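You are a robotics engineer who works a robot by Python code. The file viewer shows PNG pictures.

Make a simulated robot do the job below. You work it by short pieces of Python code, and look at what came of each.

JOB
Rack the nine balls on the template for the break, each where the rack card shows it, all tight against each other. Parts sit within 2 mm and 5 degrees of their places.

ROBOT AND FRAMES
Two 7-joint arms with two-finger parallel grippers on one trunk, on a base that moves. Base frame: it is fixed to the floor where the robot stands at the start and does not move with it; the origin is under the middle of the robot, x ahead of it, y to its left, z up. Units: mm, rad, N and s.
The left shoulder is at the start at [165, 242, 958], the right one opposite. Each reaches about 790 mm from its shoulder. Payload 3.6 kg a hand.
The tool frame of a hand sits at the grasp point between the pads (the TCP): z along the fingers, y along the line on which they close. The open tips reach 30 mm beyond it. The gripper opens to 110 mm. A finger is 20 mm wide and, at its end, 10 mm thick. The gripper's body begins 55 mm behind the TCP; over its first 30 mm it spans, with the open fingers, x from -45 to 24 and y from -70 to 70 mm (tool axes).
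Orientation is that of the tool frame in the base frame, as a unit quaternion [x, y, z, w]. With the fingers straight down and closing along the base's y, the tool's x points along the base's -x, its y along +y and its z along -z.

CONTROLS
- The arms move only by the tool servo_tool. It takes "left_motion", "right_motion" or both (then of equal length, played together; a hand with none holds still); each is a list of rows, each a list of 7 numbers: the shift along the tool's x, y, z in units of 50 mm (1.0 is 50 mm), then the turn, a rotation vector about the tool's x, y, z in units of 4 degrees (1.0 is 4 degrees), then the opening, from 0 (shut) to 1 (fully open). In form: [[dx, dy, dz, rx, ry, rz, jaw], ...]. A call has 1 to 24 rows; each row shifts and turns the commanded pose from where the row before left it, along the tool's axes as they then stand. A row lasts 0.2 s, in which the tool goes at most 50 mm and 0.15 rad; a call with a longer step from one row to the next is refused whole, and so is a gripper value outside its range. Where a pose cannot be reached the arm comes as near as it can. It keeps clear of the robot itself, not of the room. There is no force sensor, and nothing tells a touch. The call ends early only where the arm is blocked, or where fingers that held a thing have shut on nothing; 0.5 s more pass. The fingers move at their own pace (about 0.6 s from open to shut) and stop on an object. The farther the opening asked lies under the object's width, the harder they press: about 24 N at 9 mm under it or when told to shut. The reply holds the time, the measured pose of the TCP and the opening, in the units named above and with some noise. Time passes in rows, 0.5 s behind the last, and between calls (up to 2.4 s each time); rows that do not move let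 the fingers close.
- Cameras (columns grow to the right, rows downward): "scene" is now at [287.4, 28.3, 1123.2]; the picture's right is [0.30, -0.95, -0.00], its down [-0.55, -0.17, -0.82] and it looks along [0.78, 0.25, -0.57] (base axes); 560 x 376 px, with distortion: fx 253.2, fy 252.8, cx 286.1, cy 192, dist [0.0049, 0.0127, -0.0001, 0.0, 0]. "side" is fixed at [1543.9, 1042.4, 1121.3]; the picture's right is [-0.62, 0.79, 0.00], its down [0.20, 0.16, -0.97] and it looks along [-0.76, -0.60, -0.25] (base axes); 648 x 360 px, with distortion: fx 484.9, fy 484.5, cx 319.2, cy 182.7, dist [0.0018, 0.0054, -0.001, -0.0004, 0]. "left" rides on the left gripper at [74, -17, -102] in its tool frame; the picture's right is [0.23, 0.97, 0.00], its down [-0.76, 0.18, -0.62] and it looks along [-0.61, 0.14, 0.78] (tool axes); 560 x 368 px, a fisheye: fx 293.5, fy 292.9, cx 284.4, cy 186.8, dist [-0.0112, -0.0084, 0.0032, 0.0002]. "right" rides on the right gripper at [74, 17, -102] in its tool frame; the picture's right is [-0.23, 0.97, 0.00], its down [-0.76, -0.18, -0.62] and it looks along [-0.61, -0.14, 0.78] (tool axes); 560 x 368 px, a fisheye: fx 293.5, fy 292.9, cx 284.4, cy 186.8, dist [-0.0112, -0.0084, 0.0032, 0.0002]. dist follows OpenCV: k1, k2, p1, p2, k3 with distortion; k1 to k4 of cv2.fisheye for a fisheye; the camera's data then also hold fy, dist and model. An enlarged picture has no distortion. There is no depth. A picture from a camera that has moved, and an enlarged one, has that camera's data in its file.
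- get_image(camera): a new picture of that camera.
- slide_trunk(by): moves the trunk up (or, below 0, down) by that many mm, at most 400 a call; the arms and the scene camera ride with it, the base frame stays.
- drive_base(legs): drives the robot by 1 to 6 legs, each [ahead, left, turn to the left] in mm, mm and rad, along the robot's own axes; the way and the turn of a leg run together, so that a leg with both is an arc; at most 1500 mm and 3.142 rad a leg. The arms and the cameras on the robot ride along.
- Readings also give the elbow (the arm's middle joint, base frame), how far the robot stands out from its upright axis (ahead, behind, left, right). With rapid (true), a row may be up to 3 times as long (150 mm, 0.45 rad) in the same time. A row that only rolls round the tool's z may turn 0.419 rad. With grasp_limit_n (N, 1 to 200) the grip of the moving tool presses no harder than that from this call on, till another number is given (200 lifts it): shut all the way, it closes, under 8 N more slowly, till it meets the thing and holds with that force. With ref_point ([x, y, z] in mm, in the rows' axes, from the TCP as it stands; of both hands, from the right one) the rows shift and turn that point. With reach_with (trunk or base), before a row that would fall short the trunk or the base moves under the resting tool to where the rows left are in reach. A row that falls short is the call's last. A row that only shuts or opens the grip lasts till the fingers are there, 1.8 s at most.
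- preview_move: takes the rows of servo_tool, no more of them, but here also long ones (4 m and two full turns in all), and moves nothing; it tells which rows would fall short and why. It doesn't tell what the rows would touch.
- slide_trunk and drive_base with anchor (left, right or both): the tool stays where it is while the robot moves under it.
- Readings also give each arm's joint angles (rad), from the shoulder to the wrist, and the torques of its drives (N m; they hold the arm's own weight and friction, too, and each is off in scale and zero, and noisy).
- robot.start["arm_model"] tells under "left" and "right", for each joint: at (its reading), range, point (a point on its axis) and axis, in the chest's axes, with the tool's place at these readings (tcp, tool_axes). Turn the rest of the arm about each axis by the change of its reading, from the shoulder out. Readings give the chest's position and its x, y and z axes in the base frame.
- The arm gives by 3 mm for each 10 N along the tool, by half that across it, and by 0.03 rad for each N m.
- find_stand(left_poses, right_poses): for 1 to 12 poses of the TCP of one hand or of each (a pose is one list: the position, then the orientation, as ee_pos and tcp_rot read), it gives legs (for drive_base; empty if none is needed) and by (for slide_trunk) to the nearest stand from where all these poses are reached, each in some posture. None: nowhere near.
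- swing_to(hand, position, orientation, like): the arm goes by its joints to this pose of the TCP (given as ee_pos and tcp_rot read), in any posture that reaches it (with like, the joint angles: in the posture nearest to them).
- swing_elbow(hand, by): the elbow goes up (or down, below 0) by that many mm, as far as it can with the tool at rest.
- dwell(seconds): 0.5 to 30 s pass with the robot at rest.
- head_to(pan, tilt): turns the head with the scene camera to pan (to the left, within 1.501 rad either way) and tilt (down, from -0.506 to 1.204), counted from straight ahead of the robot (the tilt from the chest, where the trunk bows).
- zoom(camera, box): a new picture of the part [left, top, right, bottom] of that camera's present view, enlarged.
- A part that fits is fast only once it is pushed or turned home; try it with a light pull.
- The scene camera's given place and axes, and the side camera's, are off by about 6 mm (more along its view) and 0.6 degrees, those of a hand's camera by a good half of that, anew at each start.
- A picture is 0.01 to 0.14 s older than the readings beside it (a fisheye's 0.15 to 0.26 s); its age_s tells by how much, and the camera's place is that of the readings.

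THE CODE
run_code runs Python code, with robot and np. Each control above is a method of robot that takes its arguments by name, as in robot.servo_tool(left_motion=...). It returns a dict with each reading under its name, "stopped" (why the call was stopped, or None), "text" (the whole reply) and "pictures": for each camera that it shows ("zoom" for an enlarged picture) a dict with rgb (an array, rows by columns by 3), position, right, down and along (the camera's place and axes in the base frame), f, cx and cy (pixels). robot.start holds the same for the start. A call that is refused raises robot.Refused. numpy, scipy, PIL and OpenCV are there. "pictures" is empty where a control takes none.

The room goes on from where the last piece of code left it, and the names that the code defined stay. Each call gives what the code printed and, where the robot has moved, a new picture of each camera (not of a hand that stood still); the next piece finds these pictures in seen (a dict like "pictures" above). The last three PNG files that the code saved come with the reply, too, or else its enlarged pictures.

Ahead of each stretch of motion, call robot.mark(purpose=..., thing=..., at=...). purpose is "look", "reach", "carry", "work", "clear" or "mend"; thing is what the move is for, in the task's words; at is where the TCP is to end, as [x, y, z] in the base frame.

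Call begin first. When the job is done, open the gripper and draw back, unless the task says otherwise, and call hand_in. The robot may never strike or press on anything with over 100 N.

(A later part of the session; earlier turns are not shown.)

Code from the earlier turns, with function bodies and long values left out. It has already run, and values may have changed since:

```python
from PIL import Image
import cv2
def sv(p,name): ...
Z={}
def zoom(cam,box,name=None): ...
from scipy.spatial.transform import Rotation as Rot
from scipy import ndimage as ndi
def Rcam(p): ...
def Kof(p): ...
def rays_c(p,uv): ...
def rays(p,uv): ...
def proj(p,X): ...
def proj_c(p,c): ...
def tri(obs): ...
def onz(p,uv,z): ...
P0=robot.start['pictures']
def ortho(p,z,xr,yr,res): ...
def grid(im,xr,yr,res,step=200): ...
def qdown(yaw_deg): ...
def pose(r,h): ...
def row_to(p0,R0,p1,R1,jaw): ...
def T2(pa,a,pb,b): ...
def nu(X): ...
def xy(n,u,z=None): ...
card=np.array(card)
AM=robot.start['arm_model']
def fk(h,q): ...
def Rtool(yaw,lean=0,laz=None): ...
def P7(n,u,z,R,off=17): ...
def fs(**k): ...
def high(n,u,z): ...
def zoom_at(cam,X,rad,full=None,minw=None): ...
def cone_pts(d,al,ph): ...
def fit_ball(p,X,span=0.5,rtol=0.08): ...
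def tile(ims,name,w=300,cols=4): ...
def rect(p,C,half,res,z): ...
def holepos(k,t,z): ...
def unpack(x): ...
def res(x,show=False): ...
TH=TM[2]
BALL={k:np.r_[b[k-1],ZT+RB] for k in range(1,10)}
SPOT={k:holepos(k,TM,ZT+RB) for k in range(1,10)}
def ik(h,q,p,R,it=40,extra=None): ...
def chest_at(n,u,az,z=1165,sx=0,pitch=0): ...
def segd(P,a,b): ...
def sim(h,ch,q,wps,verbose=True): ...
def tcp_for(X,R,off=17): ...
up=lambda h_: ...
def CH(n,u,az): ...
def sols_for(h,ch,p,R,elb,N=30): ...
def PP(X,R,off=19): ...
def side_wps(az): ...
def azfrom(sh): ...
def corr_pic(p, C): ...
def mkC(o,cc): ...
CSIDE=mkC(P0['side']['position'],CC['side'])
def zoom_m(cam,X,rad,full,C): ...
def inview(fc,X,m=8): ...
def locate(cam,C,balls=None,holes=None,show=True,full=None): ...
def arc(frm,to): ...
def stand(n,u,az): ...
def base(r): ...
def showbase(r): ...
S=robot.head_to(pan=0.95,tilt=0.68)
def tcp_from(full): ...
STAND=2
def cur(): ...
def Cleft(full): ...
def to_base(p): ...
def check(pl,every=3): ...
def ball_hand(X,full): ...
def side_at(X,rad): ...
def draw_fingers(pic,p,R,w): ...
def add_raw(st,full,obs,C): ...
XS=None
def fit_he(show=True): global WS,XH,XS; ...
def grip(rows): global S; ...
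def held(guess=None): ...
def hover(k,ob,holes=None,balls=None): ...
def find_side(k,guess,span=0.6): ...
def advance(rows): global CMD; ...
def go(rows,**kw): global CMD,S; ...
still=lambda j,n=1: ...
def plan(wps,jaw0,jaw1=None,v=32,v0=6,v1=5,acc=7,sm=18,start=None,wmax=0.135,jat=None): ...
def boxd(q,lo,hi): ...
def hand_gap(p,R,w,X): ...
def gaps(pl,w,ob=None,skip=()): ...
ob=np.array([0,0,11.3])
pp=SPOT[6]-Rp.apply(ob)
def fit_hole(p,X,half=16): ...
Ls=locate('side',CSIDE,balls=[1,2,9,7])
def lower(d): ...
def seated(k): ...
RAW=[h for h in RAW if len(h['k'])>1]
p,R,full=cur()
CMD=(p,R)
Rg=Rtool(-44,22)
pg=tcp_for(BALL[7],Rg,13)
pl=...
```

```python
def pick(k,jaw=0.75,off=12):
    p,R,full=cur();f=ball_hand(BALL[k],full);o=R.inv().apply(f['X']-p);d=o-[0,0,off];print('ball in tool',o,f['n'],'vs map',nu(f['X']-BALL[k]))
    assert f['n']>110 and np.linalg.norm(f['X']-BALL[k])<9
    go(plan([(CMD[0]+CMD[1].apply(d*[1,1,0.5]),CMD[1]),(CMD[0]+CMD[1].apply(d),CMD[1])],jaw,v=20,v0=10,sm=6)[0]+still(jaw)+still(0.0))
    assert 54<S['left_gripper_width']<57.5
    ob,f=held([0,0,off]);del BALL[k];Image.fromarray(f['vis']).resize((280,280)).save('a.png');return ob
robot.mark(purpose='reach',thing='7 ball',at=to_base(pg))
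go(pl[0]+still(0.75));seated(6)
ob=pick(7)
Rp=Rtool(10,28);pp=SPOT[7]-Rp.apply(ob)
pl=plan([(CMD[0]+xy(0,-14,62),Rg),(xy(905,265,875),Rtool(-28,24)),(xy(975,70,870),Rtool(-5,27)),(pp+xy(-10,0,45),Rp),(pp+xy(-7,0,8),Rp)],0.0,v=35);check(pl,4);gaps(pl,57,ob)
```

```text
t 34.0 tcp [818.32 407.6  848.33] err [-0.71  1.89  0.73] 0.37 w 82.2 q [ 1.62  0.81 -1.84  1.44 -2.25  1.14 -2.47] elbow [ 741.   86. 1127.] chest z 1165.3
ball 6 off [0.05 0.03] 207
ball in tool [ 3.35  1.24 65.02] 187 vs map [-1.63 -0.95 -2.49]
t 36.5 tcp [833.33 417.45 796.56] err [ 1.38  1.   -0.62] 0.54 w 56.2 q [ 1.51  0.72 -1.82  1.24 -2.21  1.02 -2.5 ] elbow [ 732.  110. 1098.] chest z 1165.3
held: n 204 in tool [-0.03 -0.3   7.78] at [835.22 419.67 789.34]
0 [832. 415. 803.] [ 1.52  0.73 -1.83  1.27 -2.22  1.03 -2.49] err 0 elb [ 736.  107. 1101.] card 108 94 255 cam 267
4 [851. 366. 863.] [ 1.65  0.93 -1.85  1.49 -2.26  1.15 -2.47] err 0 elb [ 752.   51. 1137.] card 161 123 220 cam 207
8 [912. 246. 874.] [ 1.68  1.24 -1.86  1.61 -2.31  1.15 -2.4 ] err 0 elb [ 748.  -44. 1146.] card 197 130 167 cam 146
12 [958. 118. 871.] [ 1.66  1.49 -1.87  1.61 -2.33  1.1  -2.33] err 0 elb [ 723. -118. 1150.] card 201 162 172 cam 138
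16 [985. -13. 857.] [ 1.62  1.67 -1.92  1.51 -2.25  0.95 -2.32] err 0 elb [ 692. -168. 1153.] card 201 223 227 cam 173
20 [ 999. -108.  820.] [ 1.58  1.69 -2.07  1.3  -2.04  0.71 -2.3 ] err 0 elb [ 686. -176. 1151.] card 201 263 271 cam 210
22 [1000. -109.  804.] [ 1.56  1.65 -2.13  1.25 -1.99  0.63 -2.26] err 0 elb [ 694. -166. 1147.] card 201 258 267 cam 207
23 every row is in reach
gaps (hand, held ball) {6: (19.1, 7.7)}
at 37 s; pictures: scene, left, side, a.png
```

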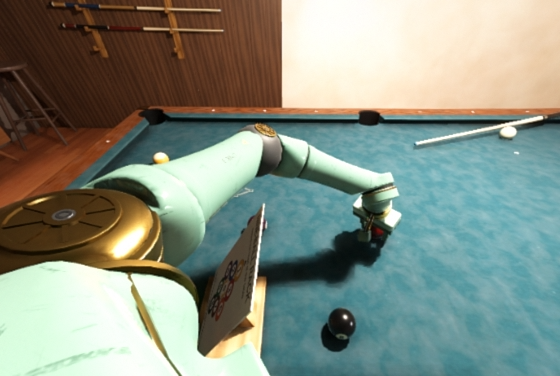

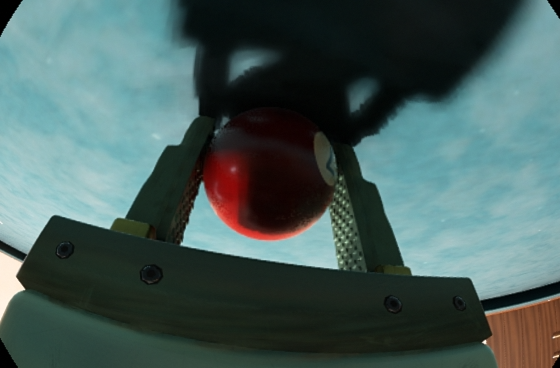

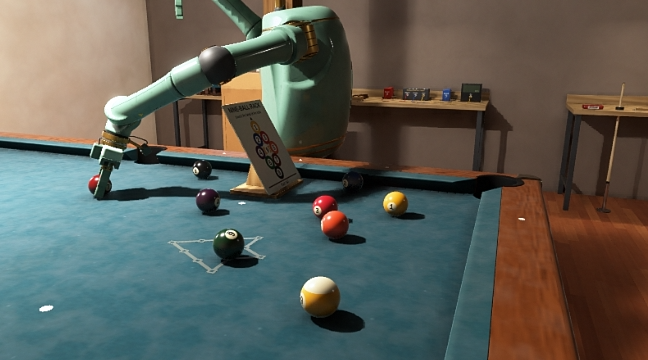

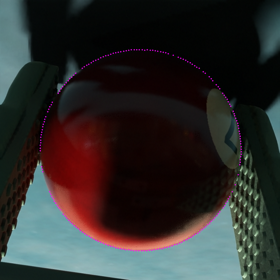

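```python
def hover(k,ob,holes=None,balls=None,T=None):
    T=SPOT[k] if T is None else T
    p,R,full=cur();C=Cleft(full);L=locate('left',C,balls=balls,holes=holes,full=full)
    X=p+R.apply(ob);Xh=L['C'][0].apply(C[0].inv().apply(X-C[1]))+L['C'][1]
    fh=fit_ball(zoom_m('left',Xh,40,full,L['C']),Xh,span=0.15,rtol=0.03);fsd=fit_ball(side_at(fh['X'],50),fh['X'],span=0.18,rtol=0.02)
    A=np.zeros((3,3));b=np.zeros(3)
    for f,sa,sl in ((fh,0.3,0.7),(fsd,0.12 if fsd['n']>130 else 0.4,3)):
        P=np.outer(f['d'],f['d']);M=(np.eye(3)-P)/sa**2+P/sl**2;A+=M;b+=M@f['X']
    Xt=np.linalg.solve(A,b);e=tri([(fh['o'],fh['d']),(fsd['o'],fsd['d'])])[1][0]
    print('hand',nu(fh['X']-T),fh['n'],'side',nu(fsd['X']-T),fsd['n'],'BEST',nu(Xt-T),'miss %.2f'%(2*e),'model',nu(X-T),'slip',R.inv().apply(fh['X']-Xh))
    tile([fh['vis'],fsd['vis']],'a.png',w=380);global LASTH;LASTH=(full,L,C)
    return Xt,p,R
robot.mark(purpose='carry',thing='7 ball',at=to_base(pp))
go(pl[0]+still(0.0));Xt,p,R=hover(7,ob)
```

```text
t 41.5 tcp [ 999.39 -108.94  803.9 ] err [-0.7   0.47 -0.14] 0.33 w 56.2 q [ 1.55  1.64 -2.13  1.24 -1.97  0.62 -2.28] elbow [ 691. -164. 1150.] chest z 1166.2
left corr [ 0.98 -1.13  1.84] [0.02 0.26 0.04] res {'h1': 0.01, 'h3': 0.01, 'h5': 0.02, 'hR': 0.01, 'h2': 0.03}
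hand [-7.4   1.69  9.25] 214 side [-5.08 -0.15  7.87] 138 BEST [-5.91  0.46  7.64] miss 1.11 model [-7.73  0.49  7.84] slip [ 0.03  0.01 -0.  ]
at 41 s; pictures: scene, left, side, a.png
```

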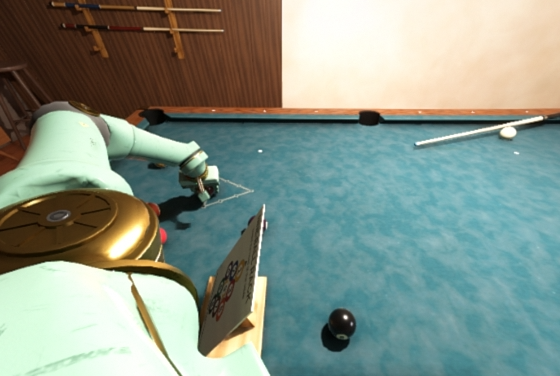

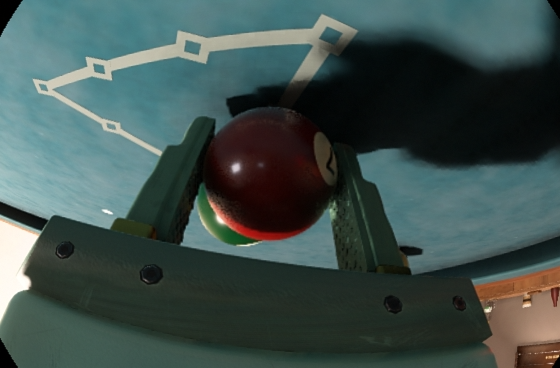

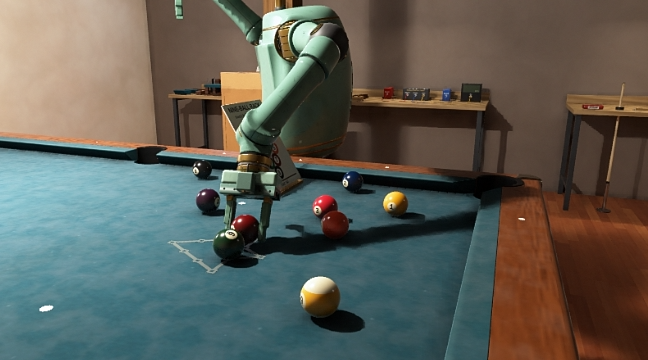

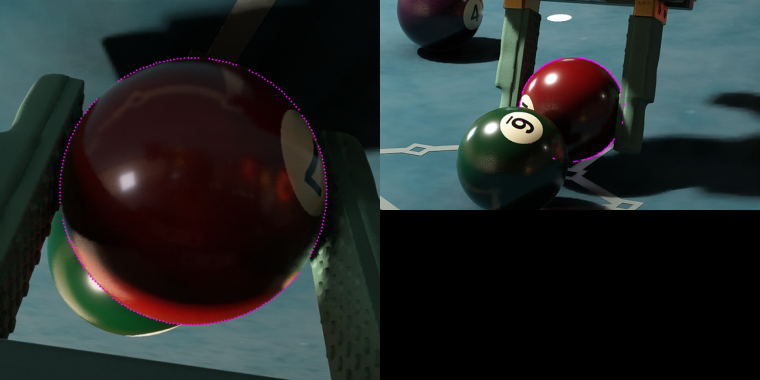

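```python
lower(xy(5.5,-0.6,-7.4));Xt,p,R=hover(7,ob);seated(6);
```

```text
t 42.6 tcp [1003.9  -108.73  795.99] err [-1.69  1.29 -0.65] 0.46 w 56.2 q [ 1.53  1.6  -2.15  1.19 -1.89  0.58 -2.3 ] elbow [ 696. -157. 1147.] chest z 1166.2
left corr [1.57 0.9  0.51] [0.05 0.14 0.15] res {'h1': 0.01, 'h3': 0.01, 'h5': 0.03, 'hR': 0.02, 'h2': 0.01}
hand [-1.74 -0.08  0.26] 221 side [ 1.49 -1.67  1.22] 120 BEST [-1.4  -0.12  0.09] miss 0.14 model [-3.24  0.71 -0.08] slip [ 0.05  0.   -0.03]
ball 6 off [ 0.16 -0.2 ] 188
at 43 s; pictures: scene, left, side, a.png
```

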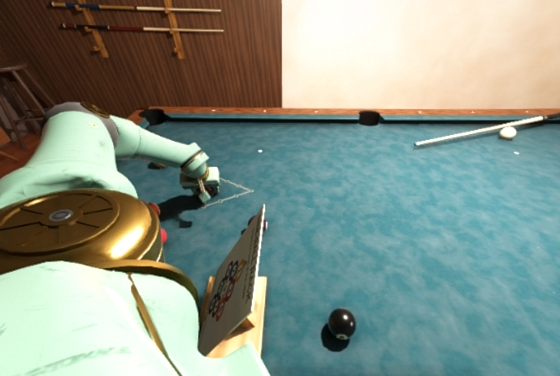

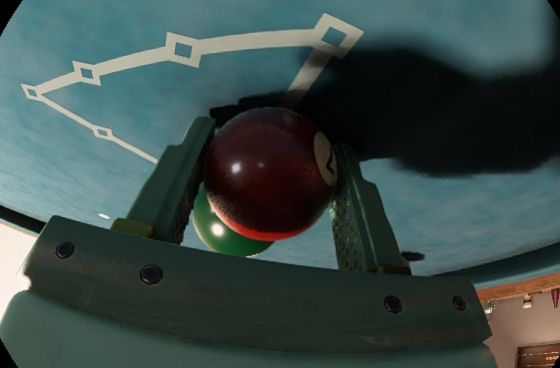

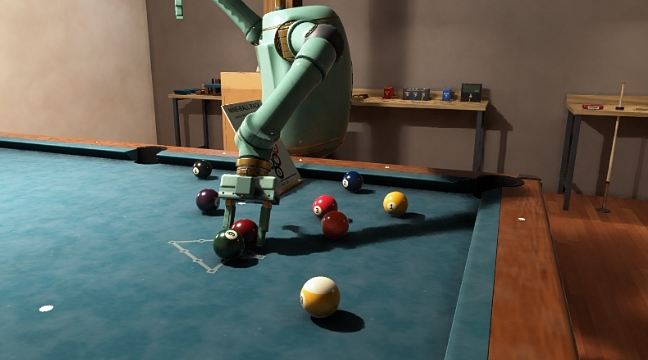

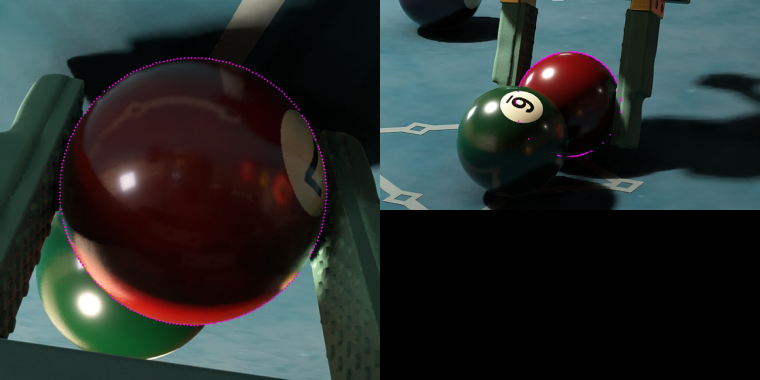

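```python
robot.mark(purpose='clear',thing='7 ball',at=to_base(CMD[0]+up(60)))
go(still(0.60));BALL[7]=seated(7);seated(6)
for Rg in (Rtool(-63,0),Rtool(-63,12,100),Rtool(-45,10,60)):
    pg=tcp_for(BALL[8],Rg,14)
    pl=plan([(CMD[0]+xy(-20,4,68),CMD[1]),(xy(950,130,885),Rtool(-10,25)),(xy(830,310,900),Rtool(-35,15)),(xy(640,310,905),Rg),(pg+up(85),Rg),(pg+up(50),Rg)],0.62,0.75,v=42,acc=10,v0=8);check(pl,5);gaps(pl,66)
    check(plan([(pg+up(50),Rg),(pg,Rg)],0.7,v=45,start=(pg+up(51),Rg)),50)
```

```text
t 43.1 tcp [1004.26 -108.61  796.46] err [-1.33  1.4  -0.18] 0.48 w 66.1 q [ 1.53  1.6  -2.15  1.19 -1.89  0.58 -2.3 ] elbow [ 702. -154. 1144.] chest z 1166.2
ball 7 off [ 0.31 -0.16] 145
ball 6 off [ 0.3  -0.22] 190
0 [1003. -110.  804.] [ 1.55  1.63 -2.13  1.22 -1.95  0.62 -2.28] err 0 elb [ 696. -162. 1147.] card 204 259 270 cam 210
5 [970.  -2. 874.] [ 1.62  1.7  -1.86  1.59 -2.3   1.05 -2.33] err 0 elb [ 685. -177. 1157.] card 204 215 217 cam 159
10 [913. 186. 890.] [ 1.67  1.38 -1.8   1.69 -2.33  1.27 -2.4 ] err 0 elb [ 734.  -88. 1151.] card 202 141 157 cam 115
15 [775. 310. 901.] [ 1.73  1.07 -1.81  1.81 -2.23  1.47 -2.58] err 0 elb [ 753.    6. 1156.] card 196 134 183 cam 140
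20 [587. 291. 890.] [ 1.71  0.89 -1.84  2.22 -2.25  1.61 -2.43] err 0 elb [ 750.   62. 1149.] card 166 128 170 cam 112
23 [571. 285. 853.] [ 1.62  0.86 -1.88  2.21 -2.34  1.55 -2.34] err 0 elb [ 747.   71. 1127.] card 144 103 164 cam 114
24 every row is in reach
gaps (hand, held ball) {8: (18.8, 99.0), 6: (18.0, 99.0), 7: (3.4, 99.0)}
0 [571. 285. 849.] [ 1.51  0.87 -1.77  2.21 -2.41  1.63 -2.4 ] err 0 elb [ 745.   64. 1107.] card 129 89 164 cam 116
4 [571. 285. 803.] [ 1.41  0.84 -1.81  2.13 -2.48  1.54 -2.37] err 0 elb [ 739.   67. 1084.] card 106 60 164 cam 138
5 every row is in reach
0 [1003. -110.  804.] [ 1.55  1.63 -2.13  1.22 -1.95  0.62 -2.28] err 0 elb [ 696. -162. 1147.] card 204 259 270 cam 210
5 [970.   1. 874.] [ 1.62  1.7  -1.85  1.6  -2.3   1.05 -2.33] err 0 elb [ 686. -176. 1157.] card 204 213 215 cam 158
10 [910. 190. 890.] [ 1.67  1.37 -1.8   1.69 -2.33  1.28 -2.41] err 0 elb [ 735.  -86. 1151.] card 202 140 157 cam 114
15 [771. 310. 902.] [ 1.75  1.03 -1.82  1.77 -2.2   1.54 -2.64] err 0 elb [ 753.   19. 1159.] card 192 139 190 cam 145
20 [588. 293. 890.] [ 1.73  0.78 -1.86  2.05 -2.1   1.75 -2.58] err 0 elb [ 743.   96. 1153.] card 160 141 190 cam 137
23 [572. 288. 853.] [ 1.64  0.75 -1.88  2.05 -2.17  1.69 -2.49] err 0 elb [ 739.  104. 1130.] card 137 117 193 cam 135
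24 every row is in reach
gaps (hand, held ball) {8: (15.9, 99.0), 6: (18.0, 99.0), 7: (3.4, 99.0)}
0 [572. 288. 848.] [ 1.51  0.77 -1.74  2.05 -2.28  1.81 -2.56] err 0 elb [ 737.   95. 1103.] card 113 95 194 cam 136
4 [572. 288. 803.] [ 1.42  0.74 -1.77  1.97 -2.33  1.72 -2.55] err 0 elb [ 731.   98. 1079.] card 88 68 203 cam 154
5 every row is in reach
0 [1003. -110.  804.] [ 1.55  1.63 -2.13  1.22 -1.95  0.62 -2.28] err 0 elb [ 696. -162. 1147.] card 204 259 270 cam 210
5 [970.  -2. 874.] [ 1.62  1.7  -1.86  1.59 -2.3   1.05 -2.33] err 0 elb [ 686. -176. 1157.] card 204 215 216 cam 159
10 [913. 186. 890.] [ 1.67  1.38 -1.8   1.69 -2.33  1.27 -2.4 ] err 0 elb [ 734.  -88. 1151.] card 202 141 157 cam 115
15 [775. 310. 901.] [ 1.74  1.04 -1.82  1.8  -2.26  1.54 -2.5 ] err 0 elb [ 753.   17. 1157.] card 192 136 188 cam 151
20 [586. 292. 890.] [ 1.71  0.77 -1.85  2.14 -2.27  1.82 -2.17] err 0 elb [ 742.  100. 1150.] card 156 138 186 cam 147
23 [570. 287. 853.] [ 1.62  0.73 -1.88  2.13 -2.35  1.76 -2.08] err 0 elb [ 737.  109. 1126.] card 132 115 186 cam 148
24 every row is in reach
gaps (hand, held ball) {8: (12.8, 99.0), 6: (18.0, 99.0), 7: (3.4, 99.0)}
0 [570. 287. 848.] [ 1.5   0.75 -1.75  2.13 -2.45  1.87 -2.16] err 0 elb [ 735.  100. 1101.] card 109 93 187 cam 149
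4 [570. 287. 803.] [ 1.41  0.72 -1.79  2.05 -2.52  1.79 -2.14] err 0 elb [ 729.  102. 1075.] card 83 66 193 cam 169
5 every row is in reach
at 43 s; pictures: scene, left, side, 424_zoom.png, 425_zoom.png
```

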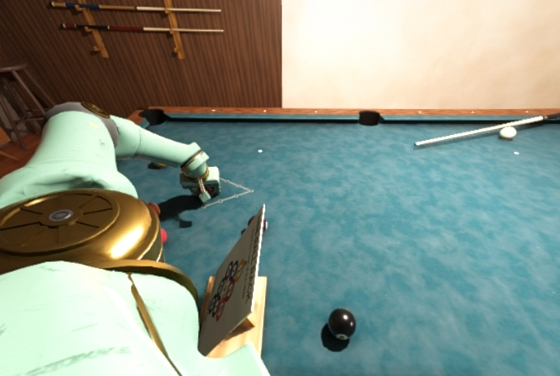

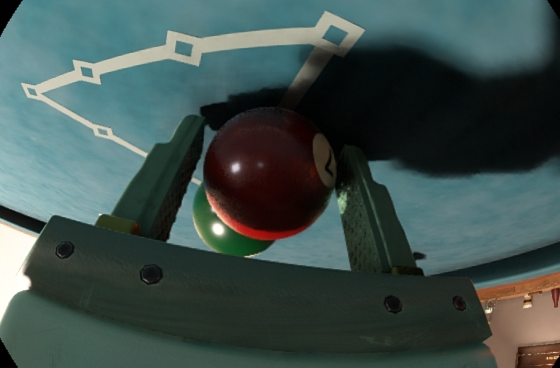

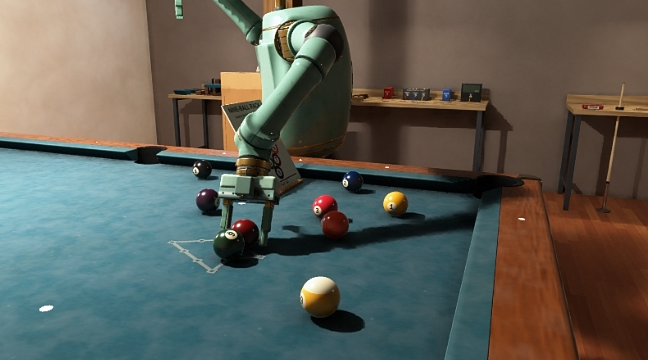

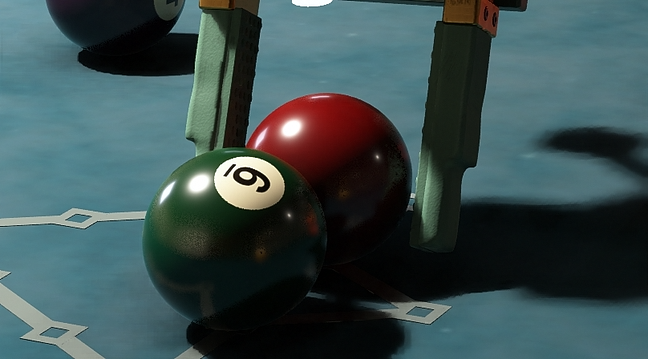

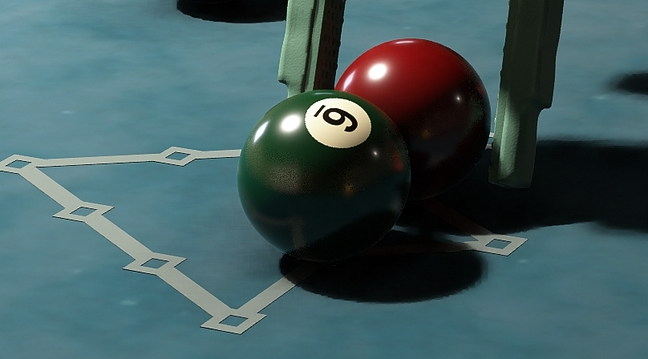

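```python
def pick(k,jaw=0.75,off=14.5):
    p,R,full=cur();f=ball_hand(BALL[k],full);o=CMD[1].inv().apply(f['X']-CMD[0]);d=o-[0,0,off];print('ball in tool',o,f['n'],'vs map',nu(f['X']-BALL[k]))
    assert f['n']>100 and np.linalg.norm(f['X']-BALL[k])<9
    go(plan([(CMD[0]+CMD[1].apply(d*[1,1,0.5]),CMD[1]),(CMD[0]+CMD[1].apply(d),CMD[1])],jaw,v=20,v0=10,sm=6)[0]+still(jaw)+still(0.0))
    assert 54<S['left_gripper_width']<57.5
    ob,f=held([0,0,off]);del BALL[k];Image.fromarray(f['vis']).resize((280,280)).save('a.png');return ob
Rg=Rtool(-58,0);pg=tcp_for(BALL[8],Rg,14)
pl=plan([(CMD[0]+xy(-20,4,68),CMD[1]),(xy(965,130,885),Rtool(-10,25)),(xy(840,315,900),Rtool(-35,15)),(xy(640,305,905),Rg),(pg+up(75),Rg)],0.66,0.75,v=42,acc=10,v0=8);check(pl,4);gaps(pl,66)
robot.mark(purpose='reach',thing='8 ball',at=to_base(pg))
go(pl[0])
S=robot.swing_elbow(hand='left',by=110);print(S['left_elbow'],S['left_joint angles'],S['text'].split('head pan')[-1],nu(cur()[0]-CMD[0]))
check(plan([(pg,Rg)],0.75),2)
```

```text
0 [1003. -110.  804.] [ 1.55  1.63 -2.13  1.22 -1.96  0.62 -2.28] err 0 elb [ 696. -162. 1147.] card 204 259 270 cam 210
4 [979. -36. 871.] [ 1.61  1.73 -1.88  1.54 -2.25  1.   -2.35] err 0 elb [ 679. -184. 1158.] card 204 236 238 cam 178
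8 [962. 128. 885.] [ 1.65  1.45 -1.81  1.57 -2.3   1.17 -2.4 ] err 0 elb [ 726. -109. 1151.] card 203 170 184 cam 144
12 [872. 268. 896.] [ 1.7   1.18 -1.8   1.65 -2.26  1.35 -2.51] err 0 elb [ 749.  -29. 1152.] card 198 138 180 cam 133
16 [726. 309. 903.] [ 1.76  1.04 -1.83  1.91 -2.2   1.53 -2.58] err 0 elb [ 753.   17. 1160.] card 193 135 181 cam 138
20 [589. 290. 885.] [ 1.7   0.9  -1.85  2.21 -2.25  1.6  -2.35] err 0 elb [ 750.   60. 1147.] card 165 125 169 cam 116
22 [571. 285. 878.] [ 1.67  0.87 -1.85  2.25 -2.29  1.6  -2.27] err 0 elb [ 748.   68. 1141.] card 157 119 164 cam 112
23 every row is in reach
gaps (hand, held ball) {6: (18.0, 99.0), 7: (3.4, 99.0)}
t 48.0 tcp [572.   285.84 879.58] err [0.88 0.85 1.39] 0.17 w 82.1 q [ 1.65  0.89 -1.82  2.25 -2.31  1.62 -2.29] elbow [ 751.   65. 1137.] chest z 1166.1
[727.8, 99.8, 1245.6] [2.143, 0.665, -2.41, 2.253, -1.969, 1.08, -2.012] , tilt: [0.948, 0.682] [0.85 0.84 1.34]
0 [571. 285. 872.] [ 2.12  0.65 -2.41  2.24 -1.99  1.07 -2.  ] err 0 elb [ 726.  118. 1240.] card 199 164 164 cam 113
2 [571. 285. 839.] [ 2.03  0.62 -2.43  2.19 -2.07  1.03 -1.94] err 0 elb [ 727.  130. 1218.] card 195 148 164 cam 124
4 [571. 285. 808.] [ 1.94  0.6  -2.45  2.14 -2.14  0.99 -1.89] err 0 elb [ 726.  141. 1195.] card 187 133 164 cam 139
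5 [571. 285. 803.] [ 1.93  0.59 -2.45  2.13 -2.15  0.98 -1.89] err 0 elb [ 726.  142. 1192.] card 185 131 164 cam 142
6 every row is in reach
at 49 s; pictures: scene, left, side
```

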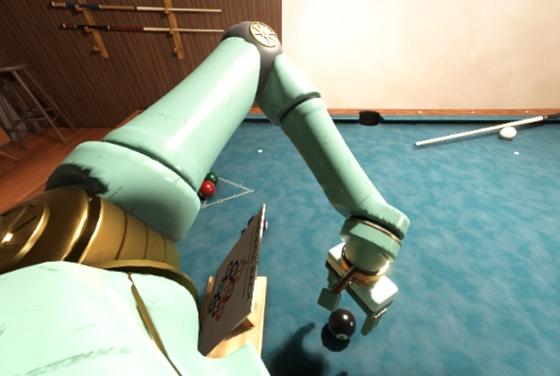

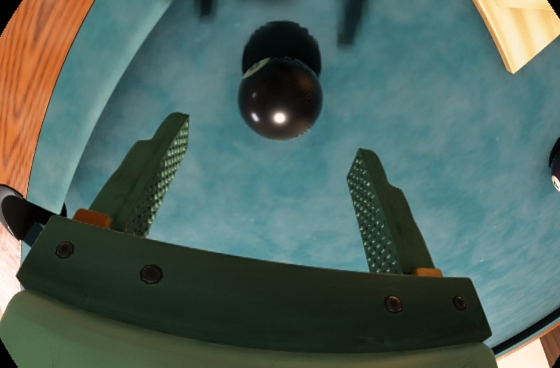

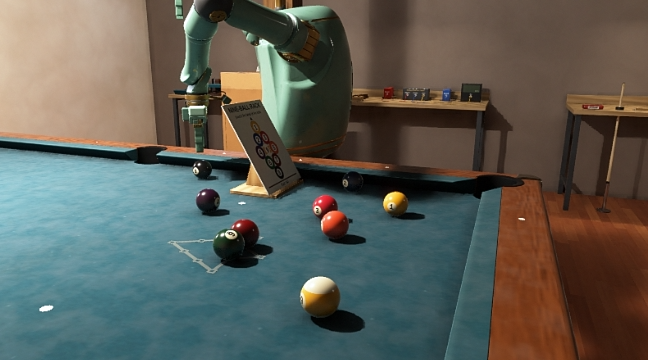

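```python
ob=pick(8)
robot.mark(purpose='carry',thing='8 ball',at=to_base(SPOT[8]+up(13)))
pl=plan([(CMD[0]+xy(0,10,97),Rg)],0.0);go(pl[0]);held(ob)
sdc=corr_pic(P0['side'],CSIDE)
print('bench legs, cue foot',nu(onz(sdc,[(565,210),(604,212),(575,190),(647,200)],0)).round())
fr=robot.get_image(camera='right')['pictures']['right'];print('box',nu(onz(fr,[(52,108),(94,68)],0)).round())
seated(6);seated(7);sv(fr,'b.png')
```

```text
ball in tool [ 1.92  2.17 89.44] 179 vs map [ 0.83 -2.78 -0.44]
t 52.1 tcp [572.5  284.23 803.33] err [0.55 2.02 0.09] 0.41 w 56.0 q [ 1.79  0.72 -2.26  2.14 -2.25  1.18 -2.02] elbow [ 742.  113. 1156.] chest z 1165.1
held: n 164 in tool [ 0.83 -0.27 14.57] at [571.74 283.61 788.77]
t 54.0 tcp [572.95 293.68 900.74] err [1.   1.47 0.5 ] 0.42 w 56.0 q [ 2.03  0.78 -2.17  2.25 -2.03  1.34 -2.15] elbow [ 737.   93. 1214.] chest z 1165.1
held: n 222 in tool [ 0.72 -0.26 14.6 ] at [572.26 293.15 886.15]
bench legs, cue foot [[-2179. -1043.     0.]
 [-2233. -1312.     0.]
 [-2852. -1181.     0.]
 [-2727. -1693.     0.]]
box [[-796. 1367.    0.]
 [-475. 1029.    0.]]
ball 6 off [ 0.27 -0.2 ] 187
ball 7 off [ 0.25 -0.12] 146
at 54 s; pictures: scene, left, side, a.png, b.png
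```

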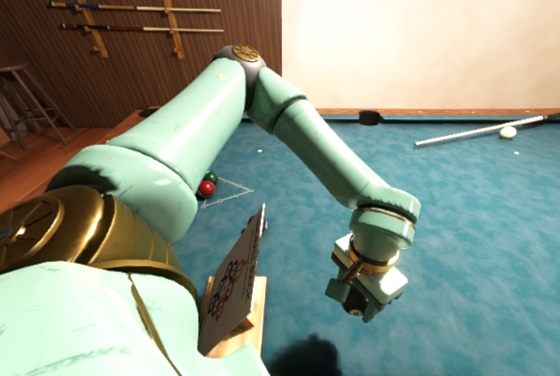

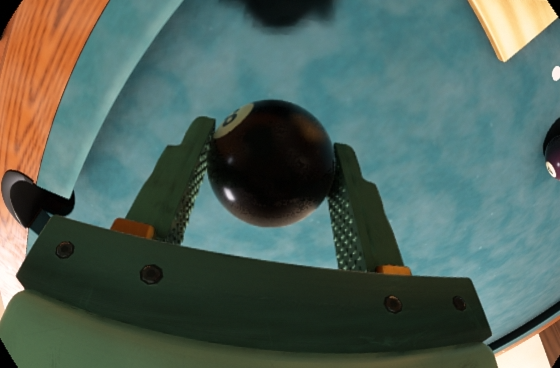

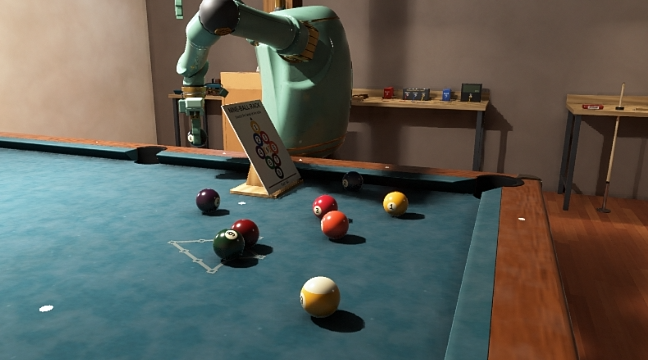

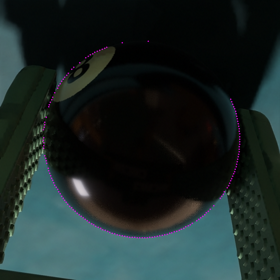

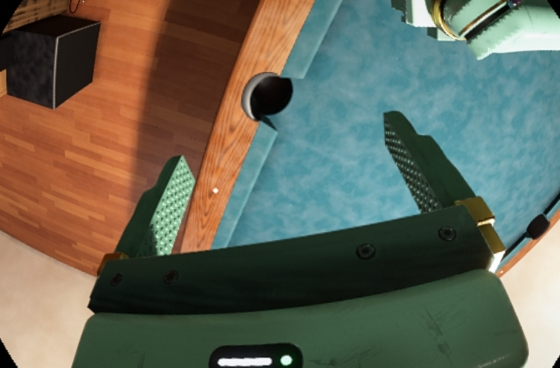

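```python
def base_m():
    b=base(S);w=WS[STAND];return np.r_[(w[0].apply([b[0],b[1],0])+w[1])[:2],b[2]+w[0].as_rotvec()[2]]
b=base_m();a0=np.degrees(b[2]-TH);print(nu(b[:2]),a0)
way=[b,stand(-25,70,a0),stand(-25,-655,a0),stand(345,-1025,-144),stand(800,-1025,-144),stand(935,-930,-144)]
legs=[arc(way[i],way[i+1]) for i in range(len(way)-1)];print(np.array(legs))
S=robot.drive_base(legs=legs);showbase(S);print(S['left_gripper_width'],S['text'].split('head pan')[1])
p,R,full=cur();CMD=(p,R);held(ob)
C=Cleft(full);L=locate('left',C,full=full);tile(L['vs'] or [full['rgb']],'a.png',w=150,cols=6)
```

```text
[198.41  97.84] -54.06866260244371
[[-153.64 -164.56    0.  ]
 [-587.05  425.44    0.  ]
 [-470.32  341.28   -1.57]
 [-368.1   267.44    0.  ]
 [ -53.38  156.21    0.  ]]
base [ 627.8  1161.4    -2.23] n,u [ 932.76 -934.32] az -144.21356164580425 None
56.0 , tilt: [0.948, 0.682]
cut short: leg 3
held: n 223 in tool [ 0.7  -0.28 14.62] at [ 732.14 -562.24  886.89]
left corr [-3.18  0.72 -0.16] [ 0.01 -0.2   0.07] res {3: 0.03, 4: 0.01, 5: 0.02}
at 69 s; pictures: scene, right, left, side, a.png
```

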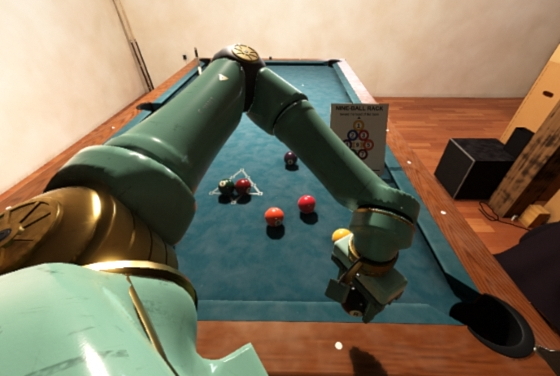

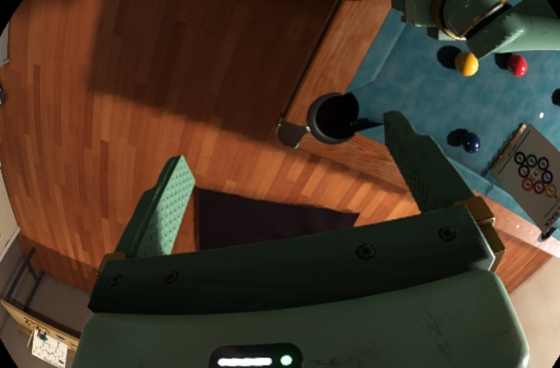

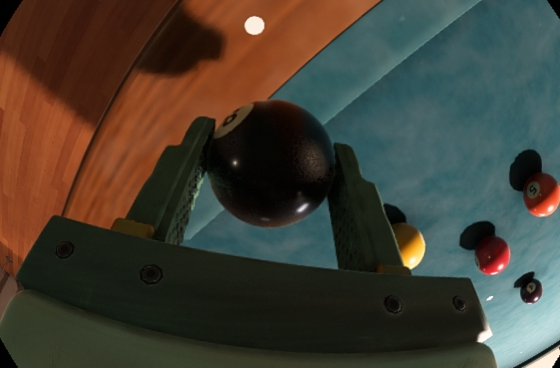

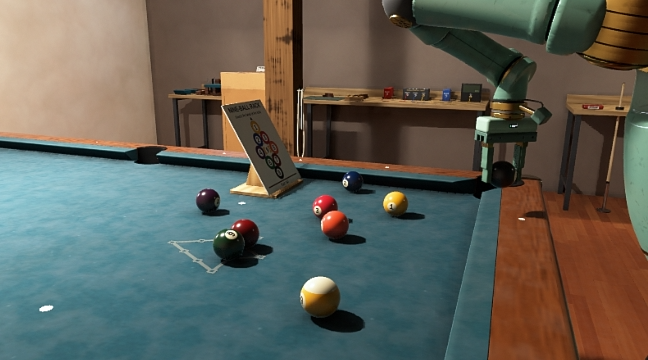

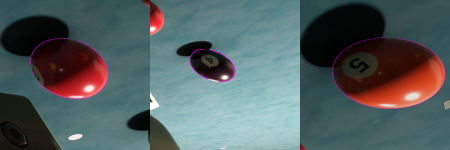

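```python
STAND=3;add_raw(3,full,L['obs'],C);XS=np.r_[XS,XS[-3:]];fit_he(False)
fsn=robot.get_image(camera='scene')['pictures']['scene']
LS=locate('scene',WS[3],balls=[3,4,5,7],full=fsn)
for k in BALL: X,f=find_side(k,BALL[k],0.25);print(k,nu(X-BALL[k])[:2],end=' ')
fr=robot.get_image(camera='right')['pictures']['right'];print('mat',nu(onz(fr,[(197,188),(358,213),(200,245)],0)).round())
b=base_m();print(nu(b[:2]),np.degrees(b[2]-TH))
print('edge',nu(onz(L['fc'],[(155,0),(97,130),(70,215)],803)).round())
r=robot.find_stand(left_poses=[PP(SPOT[1],Rtool(-90,15)),PP(SPOT[2],Rtool(-30,0)),PP(BALL[4],Rtool(-104,35)),PP(BALL[2],Rtool(-141,25)),high(1010,-570,1900)]);print(r['text'])
zoom('scene',[325,100,392,178],'a');sv(side_at(card.mean(0),190),'b.png')
```

```text
mount [-0.66  6.91  7.61] [0.21 0.07 0.35] dz 0.62 W [ 1.96 -2.18] 0.23
scene corr [-1.43  3.46  1.41] [-0.11  0.21  0.46] res {3: 0.13, 4: 0.02, 5: 0.08, 7: 0.42, 'h1': 0.1, 'h3': 0.13, 'h5': 0.1, 'hR': 0.13, 'h8': 0.14, 'hL': 0.05, 'h2': 0.04}
1 [ 0.3  -0.08] 2 [0.08 0.07] 3 [-0.3   0.14] 4 [0.   0.01] 5 [ 0.43 -0.15] 9 [0.03 0.06] 6 [ 0.14 -0.23] 7 [0.02 0.01] mat [[ -590.  -841.     0.]
 [ -392.   190.     0.]
 [-1133.  -714.     0.]]
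[ 930.2  -935.46] -143.98007837157454
edge [[ 728. -674.  803.]
 [ 609. -659.  803.]
 [ 474. -649.  803.]]
legs: None
by: None
at 69 s; pictures: scene, side, a.png, b.png
```

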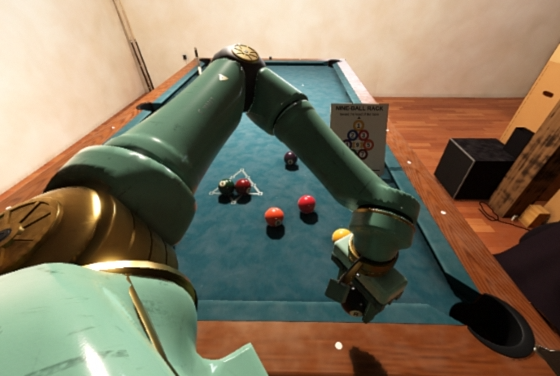

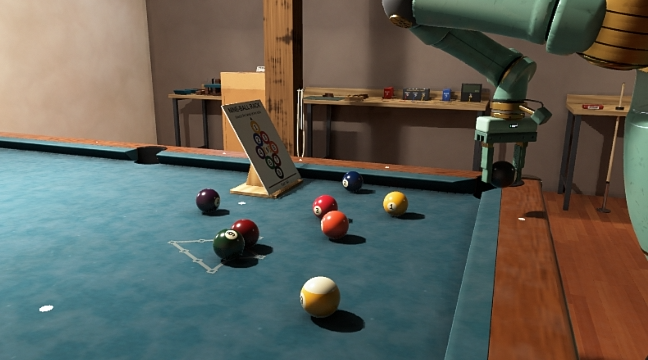

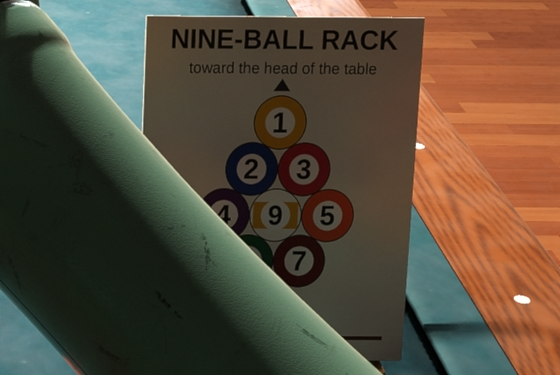

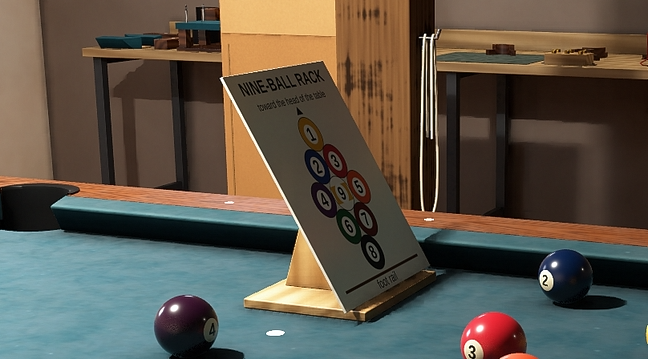

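```python
pc=corr_pic(Z['sd_corner'],CSIDE);print('foot outer',nu(onz(pc,[(490,135),(530,358)],800)),'side outer',nu(onz(pc,[(0,67),(380,97)],803)))
for ps in ([PP(SPOT[1],Rtool(-90,30)),PP(SPOT[2],Rtool(-30,10,-80)),high(1010,-570,1900)],[PP(SPOT[1],Rtool(-90,20)),PP(BALL[4],Rtool(-104,40)),high(1010,-570,1900)]):
    r=robot.find_stand(left_poses=ps)
    if r['legs'] is None: print(None);continue
    Lg=np.array(r['legs']).sum(0);print(r['legs'],r['by'],nu(b[:2]+Rot.from_euler('z',b[2]).apply([Lg[0],Lg[1],0])[:2]),np.degrees(b[2]+Lg[2]-TH))
ch=CH(925,-806,-144);sh=nu(ch[0]+ch[1]@np.array(AM['left']['point'][1]));print('shoulder',sh);az=azfrom(sh)
w=[]
for k,gl,R in ((8,0,Rtool(-90,10)),(9,0,Rtool(-90,8)),(5,0,Rtool(-150,4,-90)),(3,5,Rtool(-90,12)),(2,32,Rtool(-30,12,-70)),(1,0,Rtool(-90,20)),(4,38,Rtool(0,5,-80))):
    if k!=8: Rg=Rtool(az(BALL[k]),gl);w+=[('g%d'%k,tcp_for(BALL[k],Rg,14),Rg)]
    w+=[('p%d'%k,tcp_for(SPOT[k],R,14),R)]
w+=[('back',tcp_for(SPOT[4],R,14)+xy(62,0,0),R)]
q=sim('left',ch,np.array(S['left_joint angles']),w)
```

```text
foot outer [[ 419.   -663.43  800.  ]
 [ 854.74 -658.55  800.  ]] side outer [[ 350.06 -329.25  803.  ]
 [ 344.76 -595.65  803.  ]]
[[0.0, 150.0, 0.0], [0.0, 0.0, -0.262]] 0.0 [1018.41 -814.14] -158.9915726040021
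[[0.0, 150.0, 0.0], [0.0, 0.0, -0.524]] 0.0 [1018.41 -814.14] -174.00306683642967
shoulder [1000.71 -562.38 1162.78]
p8      [ 2.2   1.97 -2.43  1.85 -2.4   1.33 -2.5 ] err 0 elbow [1241. -373. 1097.] card 338
g9      [ 1.75  2.57 -2.2   2.13 -2.29  1.25 -2.17] err 0 elbow [1313. -555. 1142.] card 386
p9      [ 2.03  1.58 -2.46  1.35 -1.81  1.03 -2.68] err 0 elbow [1167. -297. 1145.] card 335
g5      [ 2.    1.46 -2.45  2.03 -2.17  1.18 -2.21] err 0 elbow [1134. -279. 1155.] card 298
p5      [ 1.97  1.4  -2.57  1.55 -2.09  0.85 -3.  ] err 114 elbow [1121. -273. 1155.] card 272
g3      [ 1.96  1.07 -2.46  1.71 -1.91  0.96 -2.32] err 92 elbow [1022. -250. 1178.] card 205
p3      [ 1.9   1.37 -2.48  1.13 -1.55  0.87 -2.72] err 0 elbow [1111. -269. 1153.] card 202
g2      [ 1.73  0.51 -2.32  1.21 -2.11  0.6  -2.09] err 0 elbow [ 850. -289. 1141.] card 115
p2      [ 1.81  1.45 -2.36  1.09 -1.64  0.95 -1.76] err 0 elbow [1135. -280. 1146.] card 122
g1      [ 1.83  0.76 -2.28  1.84 -1.98  1.09 -2.32] err 0 elbow [ 921. -259. 1167.] card 244
p1      [ 1.7   1.33 -2.36  0.93 -1.4   0.72 -2.83] err 0 elbow [1100. -266. 1139.] card 219
g4      [ 1.6   0.94 -2.38  0.78 -1.61  0.38 -2.35] err 0 elbow [ 983. -253. 1113.] card 145
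p4      [ 2.09  1.66 -2.49  1.24 -1.77  1.12 -1.35] err 0 elbow [1186. -311. 1137.] card 154
back    [ 2.09  1.76 -2.45  1.14 -1.76  1.16 -1.55] err 0 elbow [1206. -328. 1128.] card 412
at 69 s; pictures: scene, side
```

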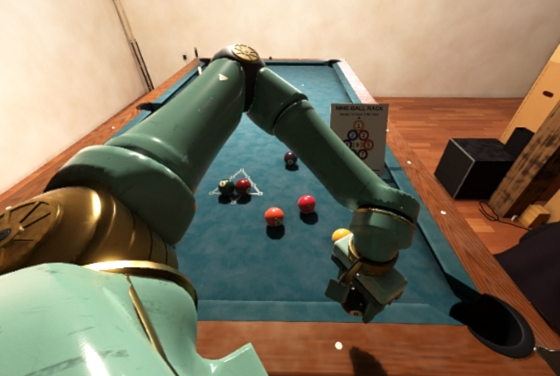

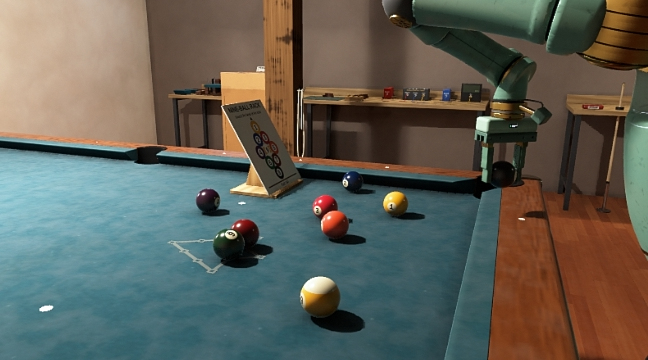

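```python
robot.mark(purpose='carry',thing='8 ball',at=to_base(SPOT[8]+up(14)))
S=robot.drive_base(legs=[arc(b,stand(945,-809,-144))]);showbase(S);print(S['left_gripper_width'],S['text'].split('head pan')[1])
p,R,full=cur();C=Cleft(full);L=locate('left',C,full=full)
STAND=4;add_raw(4,full,L['obs'],C);XS=np.r_[XS,XS[-3:]];fit_he(False);CMD=cur()[:2];ob,_=held(ob);b=base_m();print(nu(b[:2]),np.degrees(b[2]-TH))
Rp=Rtool(-90,8);pp=SPOT[8]-Rp.apply(ob)
pl=plan([(pp+xy(-25,-35,75),Rp),(pp+xy(0,-11,40),Rp),(pp+xy(0,-7,8),Rp)],0.0,v=35);check(pl,4);gaps(pl,57,ob)
sv(full,'a.png')
```

```text
base [ 670.5  1046.1    -2.23] n,u [ 940.83 -811.63] az -144.38544898434347 None
56.0 , tilt: [0.948, 0.682]
left corr [-1.42  1.33  0.95] [-0.06 -0.23 -0.01] res {3: 0.03, 4: 0.01, 5: 0.03}
mount [-0.5   6.89  7.38] [0.21 0.07 0.35] dz 0.72 W [ 1.58 -1.83] 0.18
held: n 234 in tool [ 0.79 -0.31 14.51] at [ 744.08 -435.94  886.77]
[ 939.26 -812.38] -144.2049513739909
0 [ 748. -431.  901.] [ 2.03  0.8  -2.19  2.25 -2.04  1.33 -2.16] err 0 elb [ 952. -267. 1215.] card 507 503 444 cam 538
4 [ 818. -369.  895.] [ 2.13  1.14 -2.34  2.35 -2.18  1.39 -2.13] err 0 elb [1059. -261. 1202.] card 557 487 397 cam 506
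8 [ 923. -277.  886.] [ 2.32  1.73 -2.44  2.29 -2.42  1.67 -2.41] err 0 elb [1209. -324. 1129.] card 673 454 361 cam 467
12 [1023. -188.  866.] [ 2.29  2.01 -2.29  2.01 -2.5   1.69 -2.6 ] err 0 elb [1256. -382. 1089.] card 720 447 373 cam 438
16 [1040. -168.  812.] [ 2.39  2.   -2.5   1.84 -2.46  1.49 -2.59] err 0 elb [1249. -378. 1076.] card 712 429 368 cam 419
17 every row is in reach
gaps (hand, held ball) {6: (15.5, 6.8), 7: (15.3, 6.4)}
at 70 s; pictures: scene, right, left, side, a.png
```

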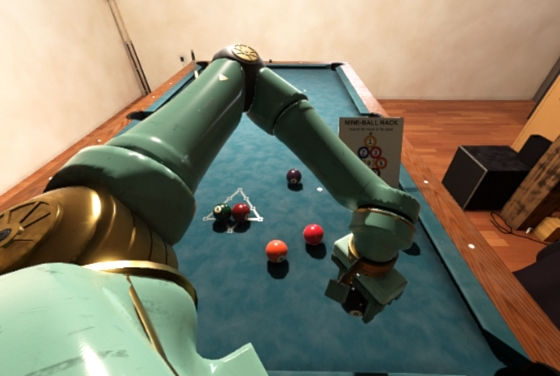

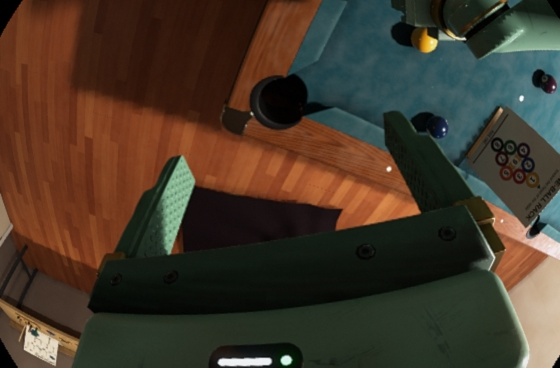

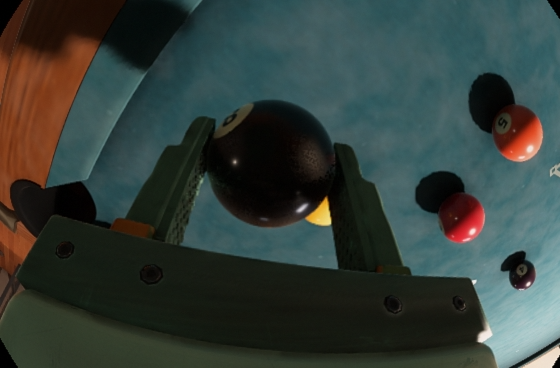

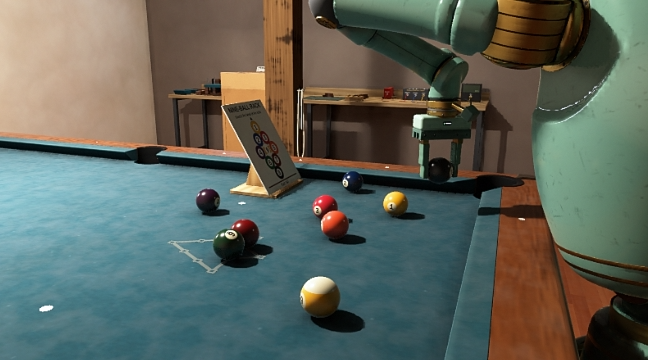

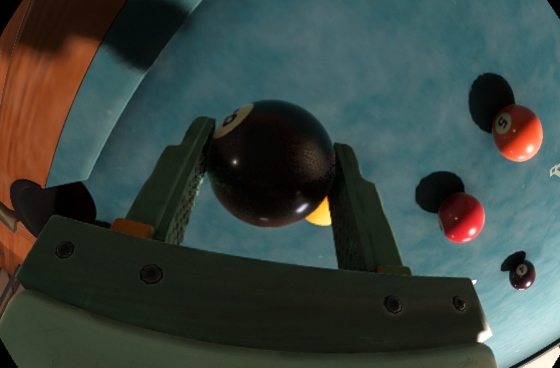

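```python
pl=plan([(pp+xy(-25,-35,75),Rp),(pp+xy(0,-13,40),Rp),(pp+xy(0,-9,8),Rp)],0.0,v=35)
go(pl[0]+still(0.0));Xt,p,R=hover(8,ob)
def scene_ball(X,T):
    global LS
    fsn=robot.get_image(camera='scene')['pictures']['scene'];LS=locate('scene',LS['C'],full=fsn,show=False)
    f=fit_ball(zoom_m('scene',X,48,fsn,LS['C']),X,span=0.18,rtol=0.02);Y=f['o']+f['d']*(X[2]-f['o'][2])/f['d'][2]
    print('scene',nu(Y-T),f['n'],len(LS['obs']));Image.fromarray(f['vis']).save('b.png');return Y
scene_ball(Xt,SPOT[8]);
```

```text
t 74.4 tcp [1039.2  -172.37  811.6 ] err [-0.47 -2.85 -0.07] 0.41 w 56.0 q [ 1.8   1.82 -2.16  1.87 -2.23  1.18 -2.35] elbow [1238. -347. 1143.] chest z 1164.4
left corr [ 2.8  -1.25  0.87] [-0.05 -0.06  0.08] res {'hR': 0.0}
hand [ 2.08 -9.92  9.19] 190 side [  3.78 -10.     8.69] 133 BEST [ 2.31 -9.24  8.11] miss 0.24 model [ -0.41 -11.78   7.94] slip [ 0.19 -0.02 -0.3 ]
scene [  3.04 -15.17   8.11] 51 10
at 74 s; pictures: scene, left, side, a.png, b.png
```

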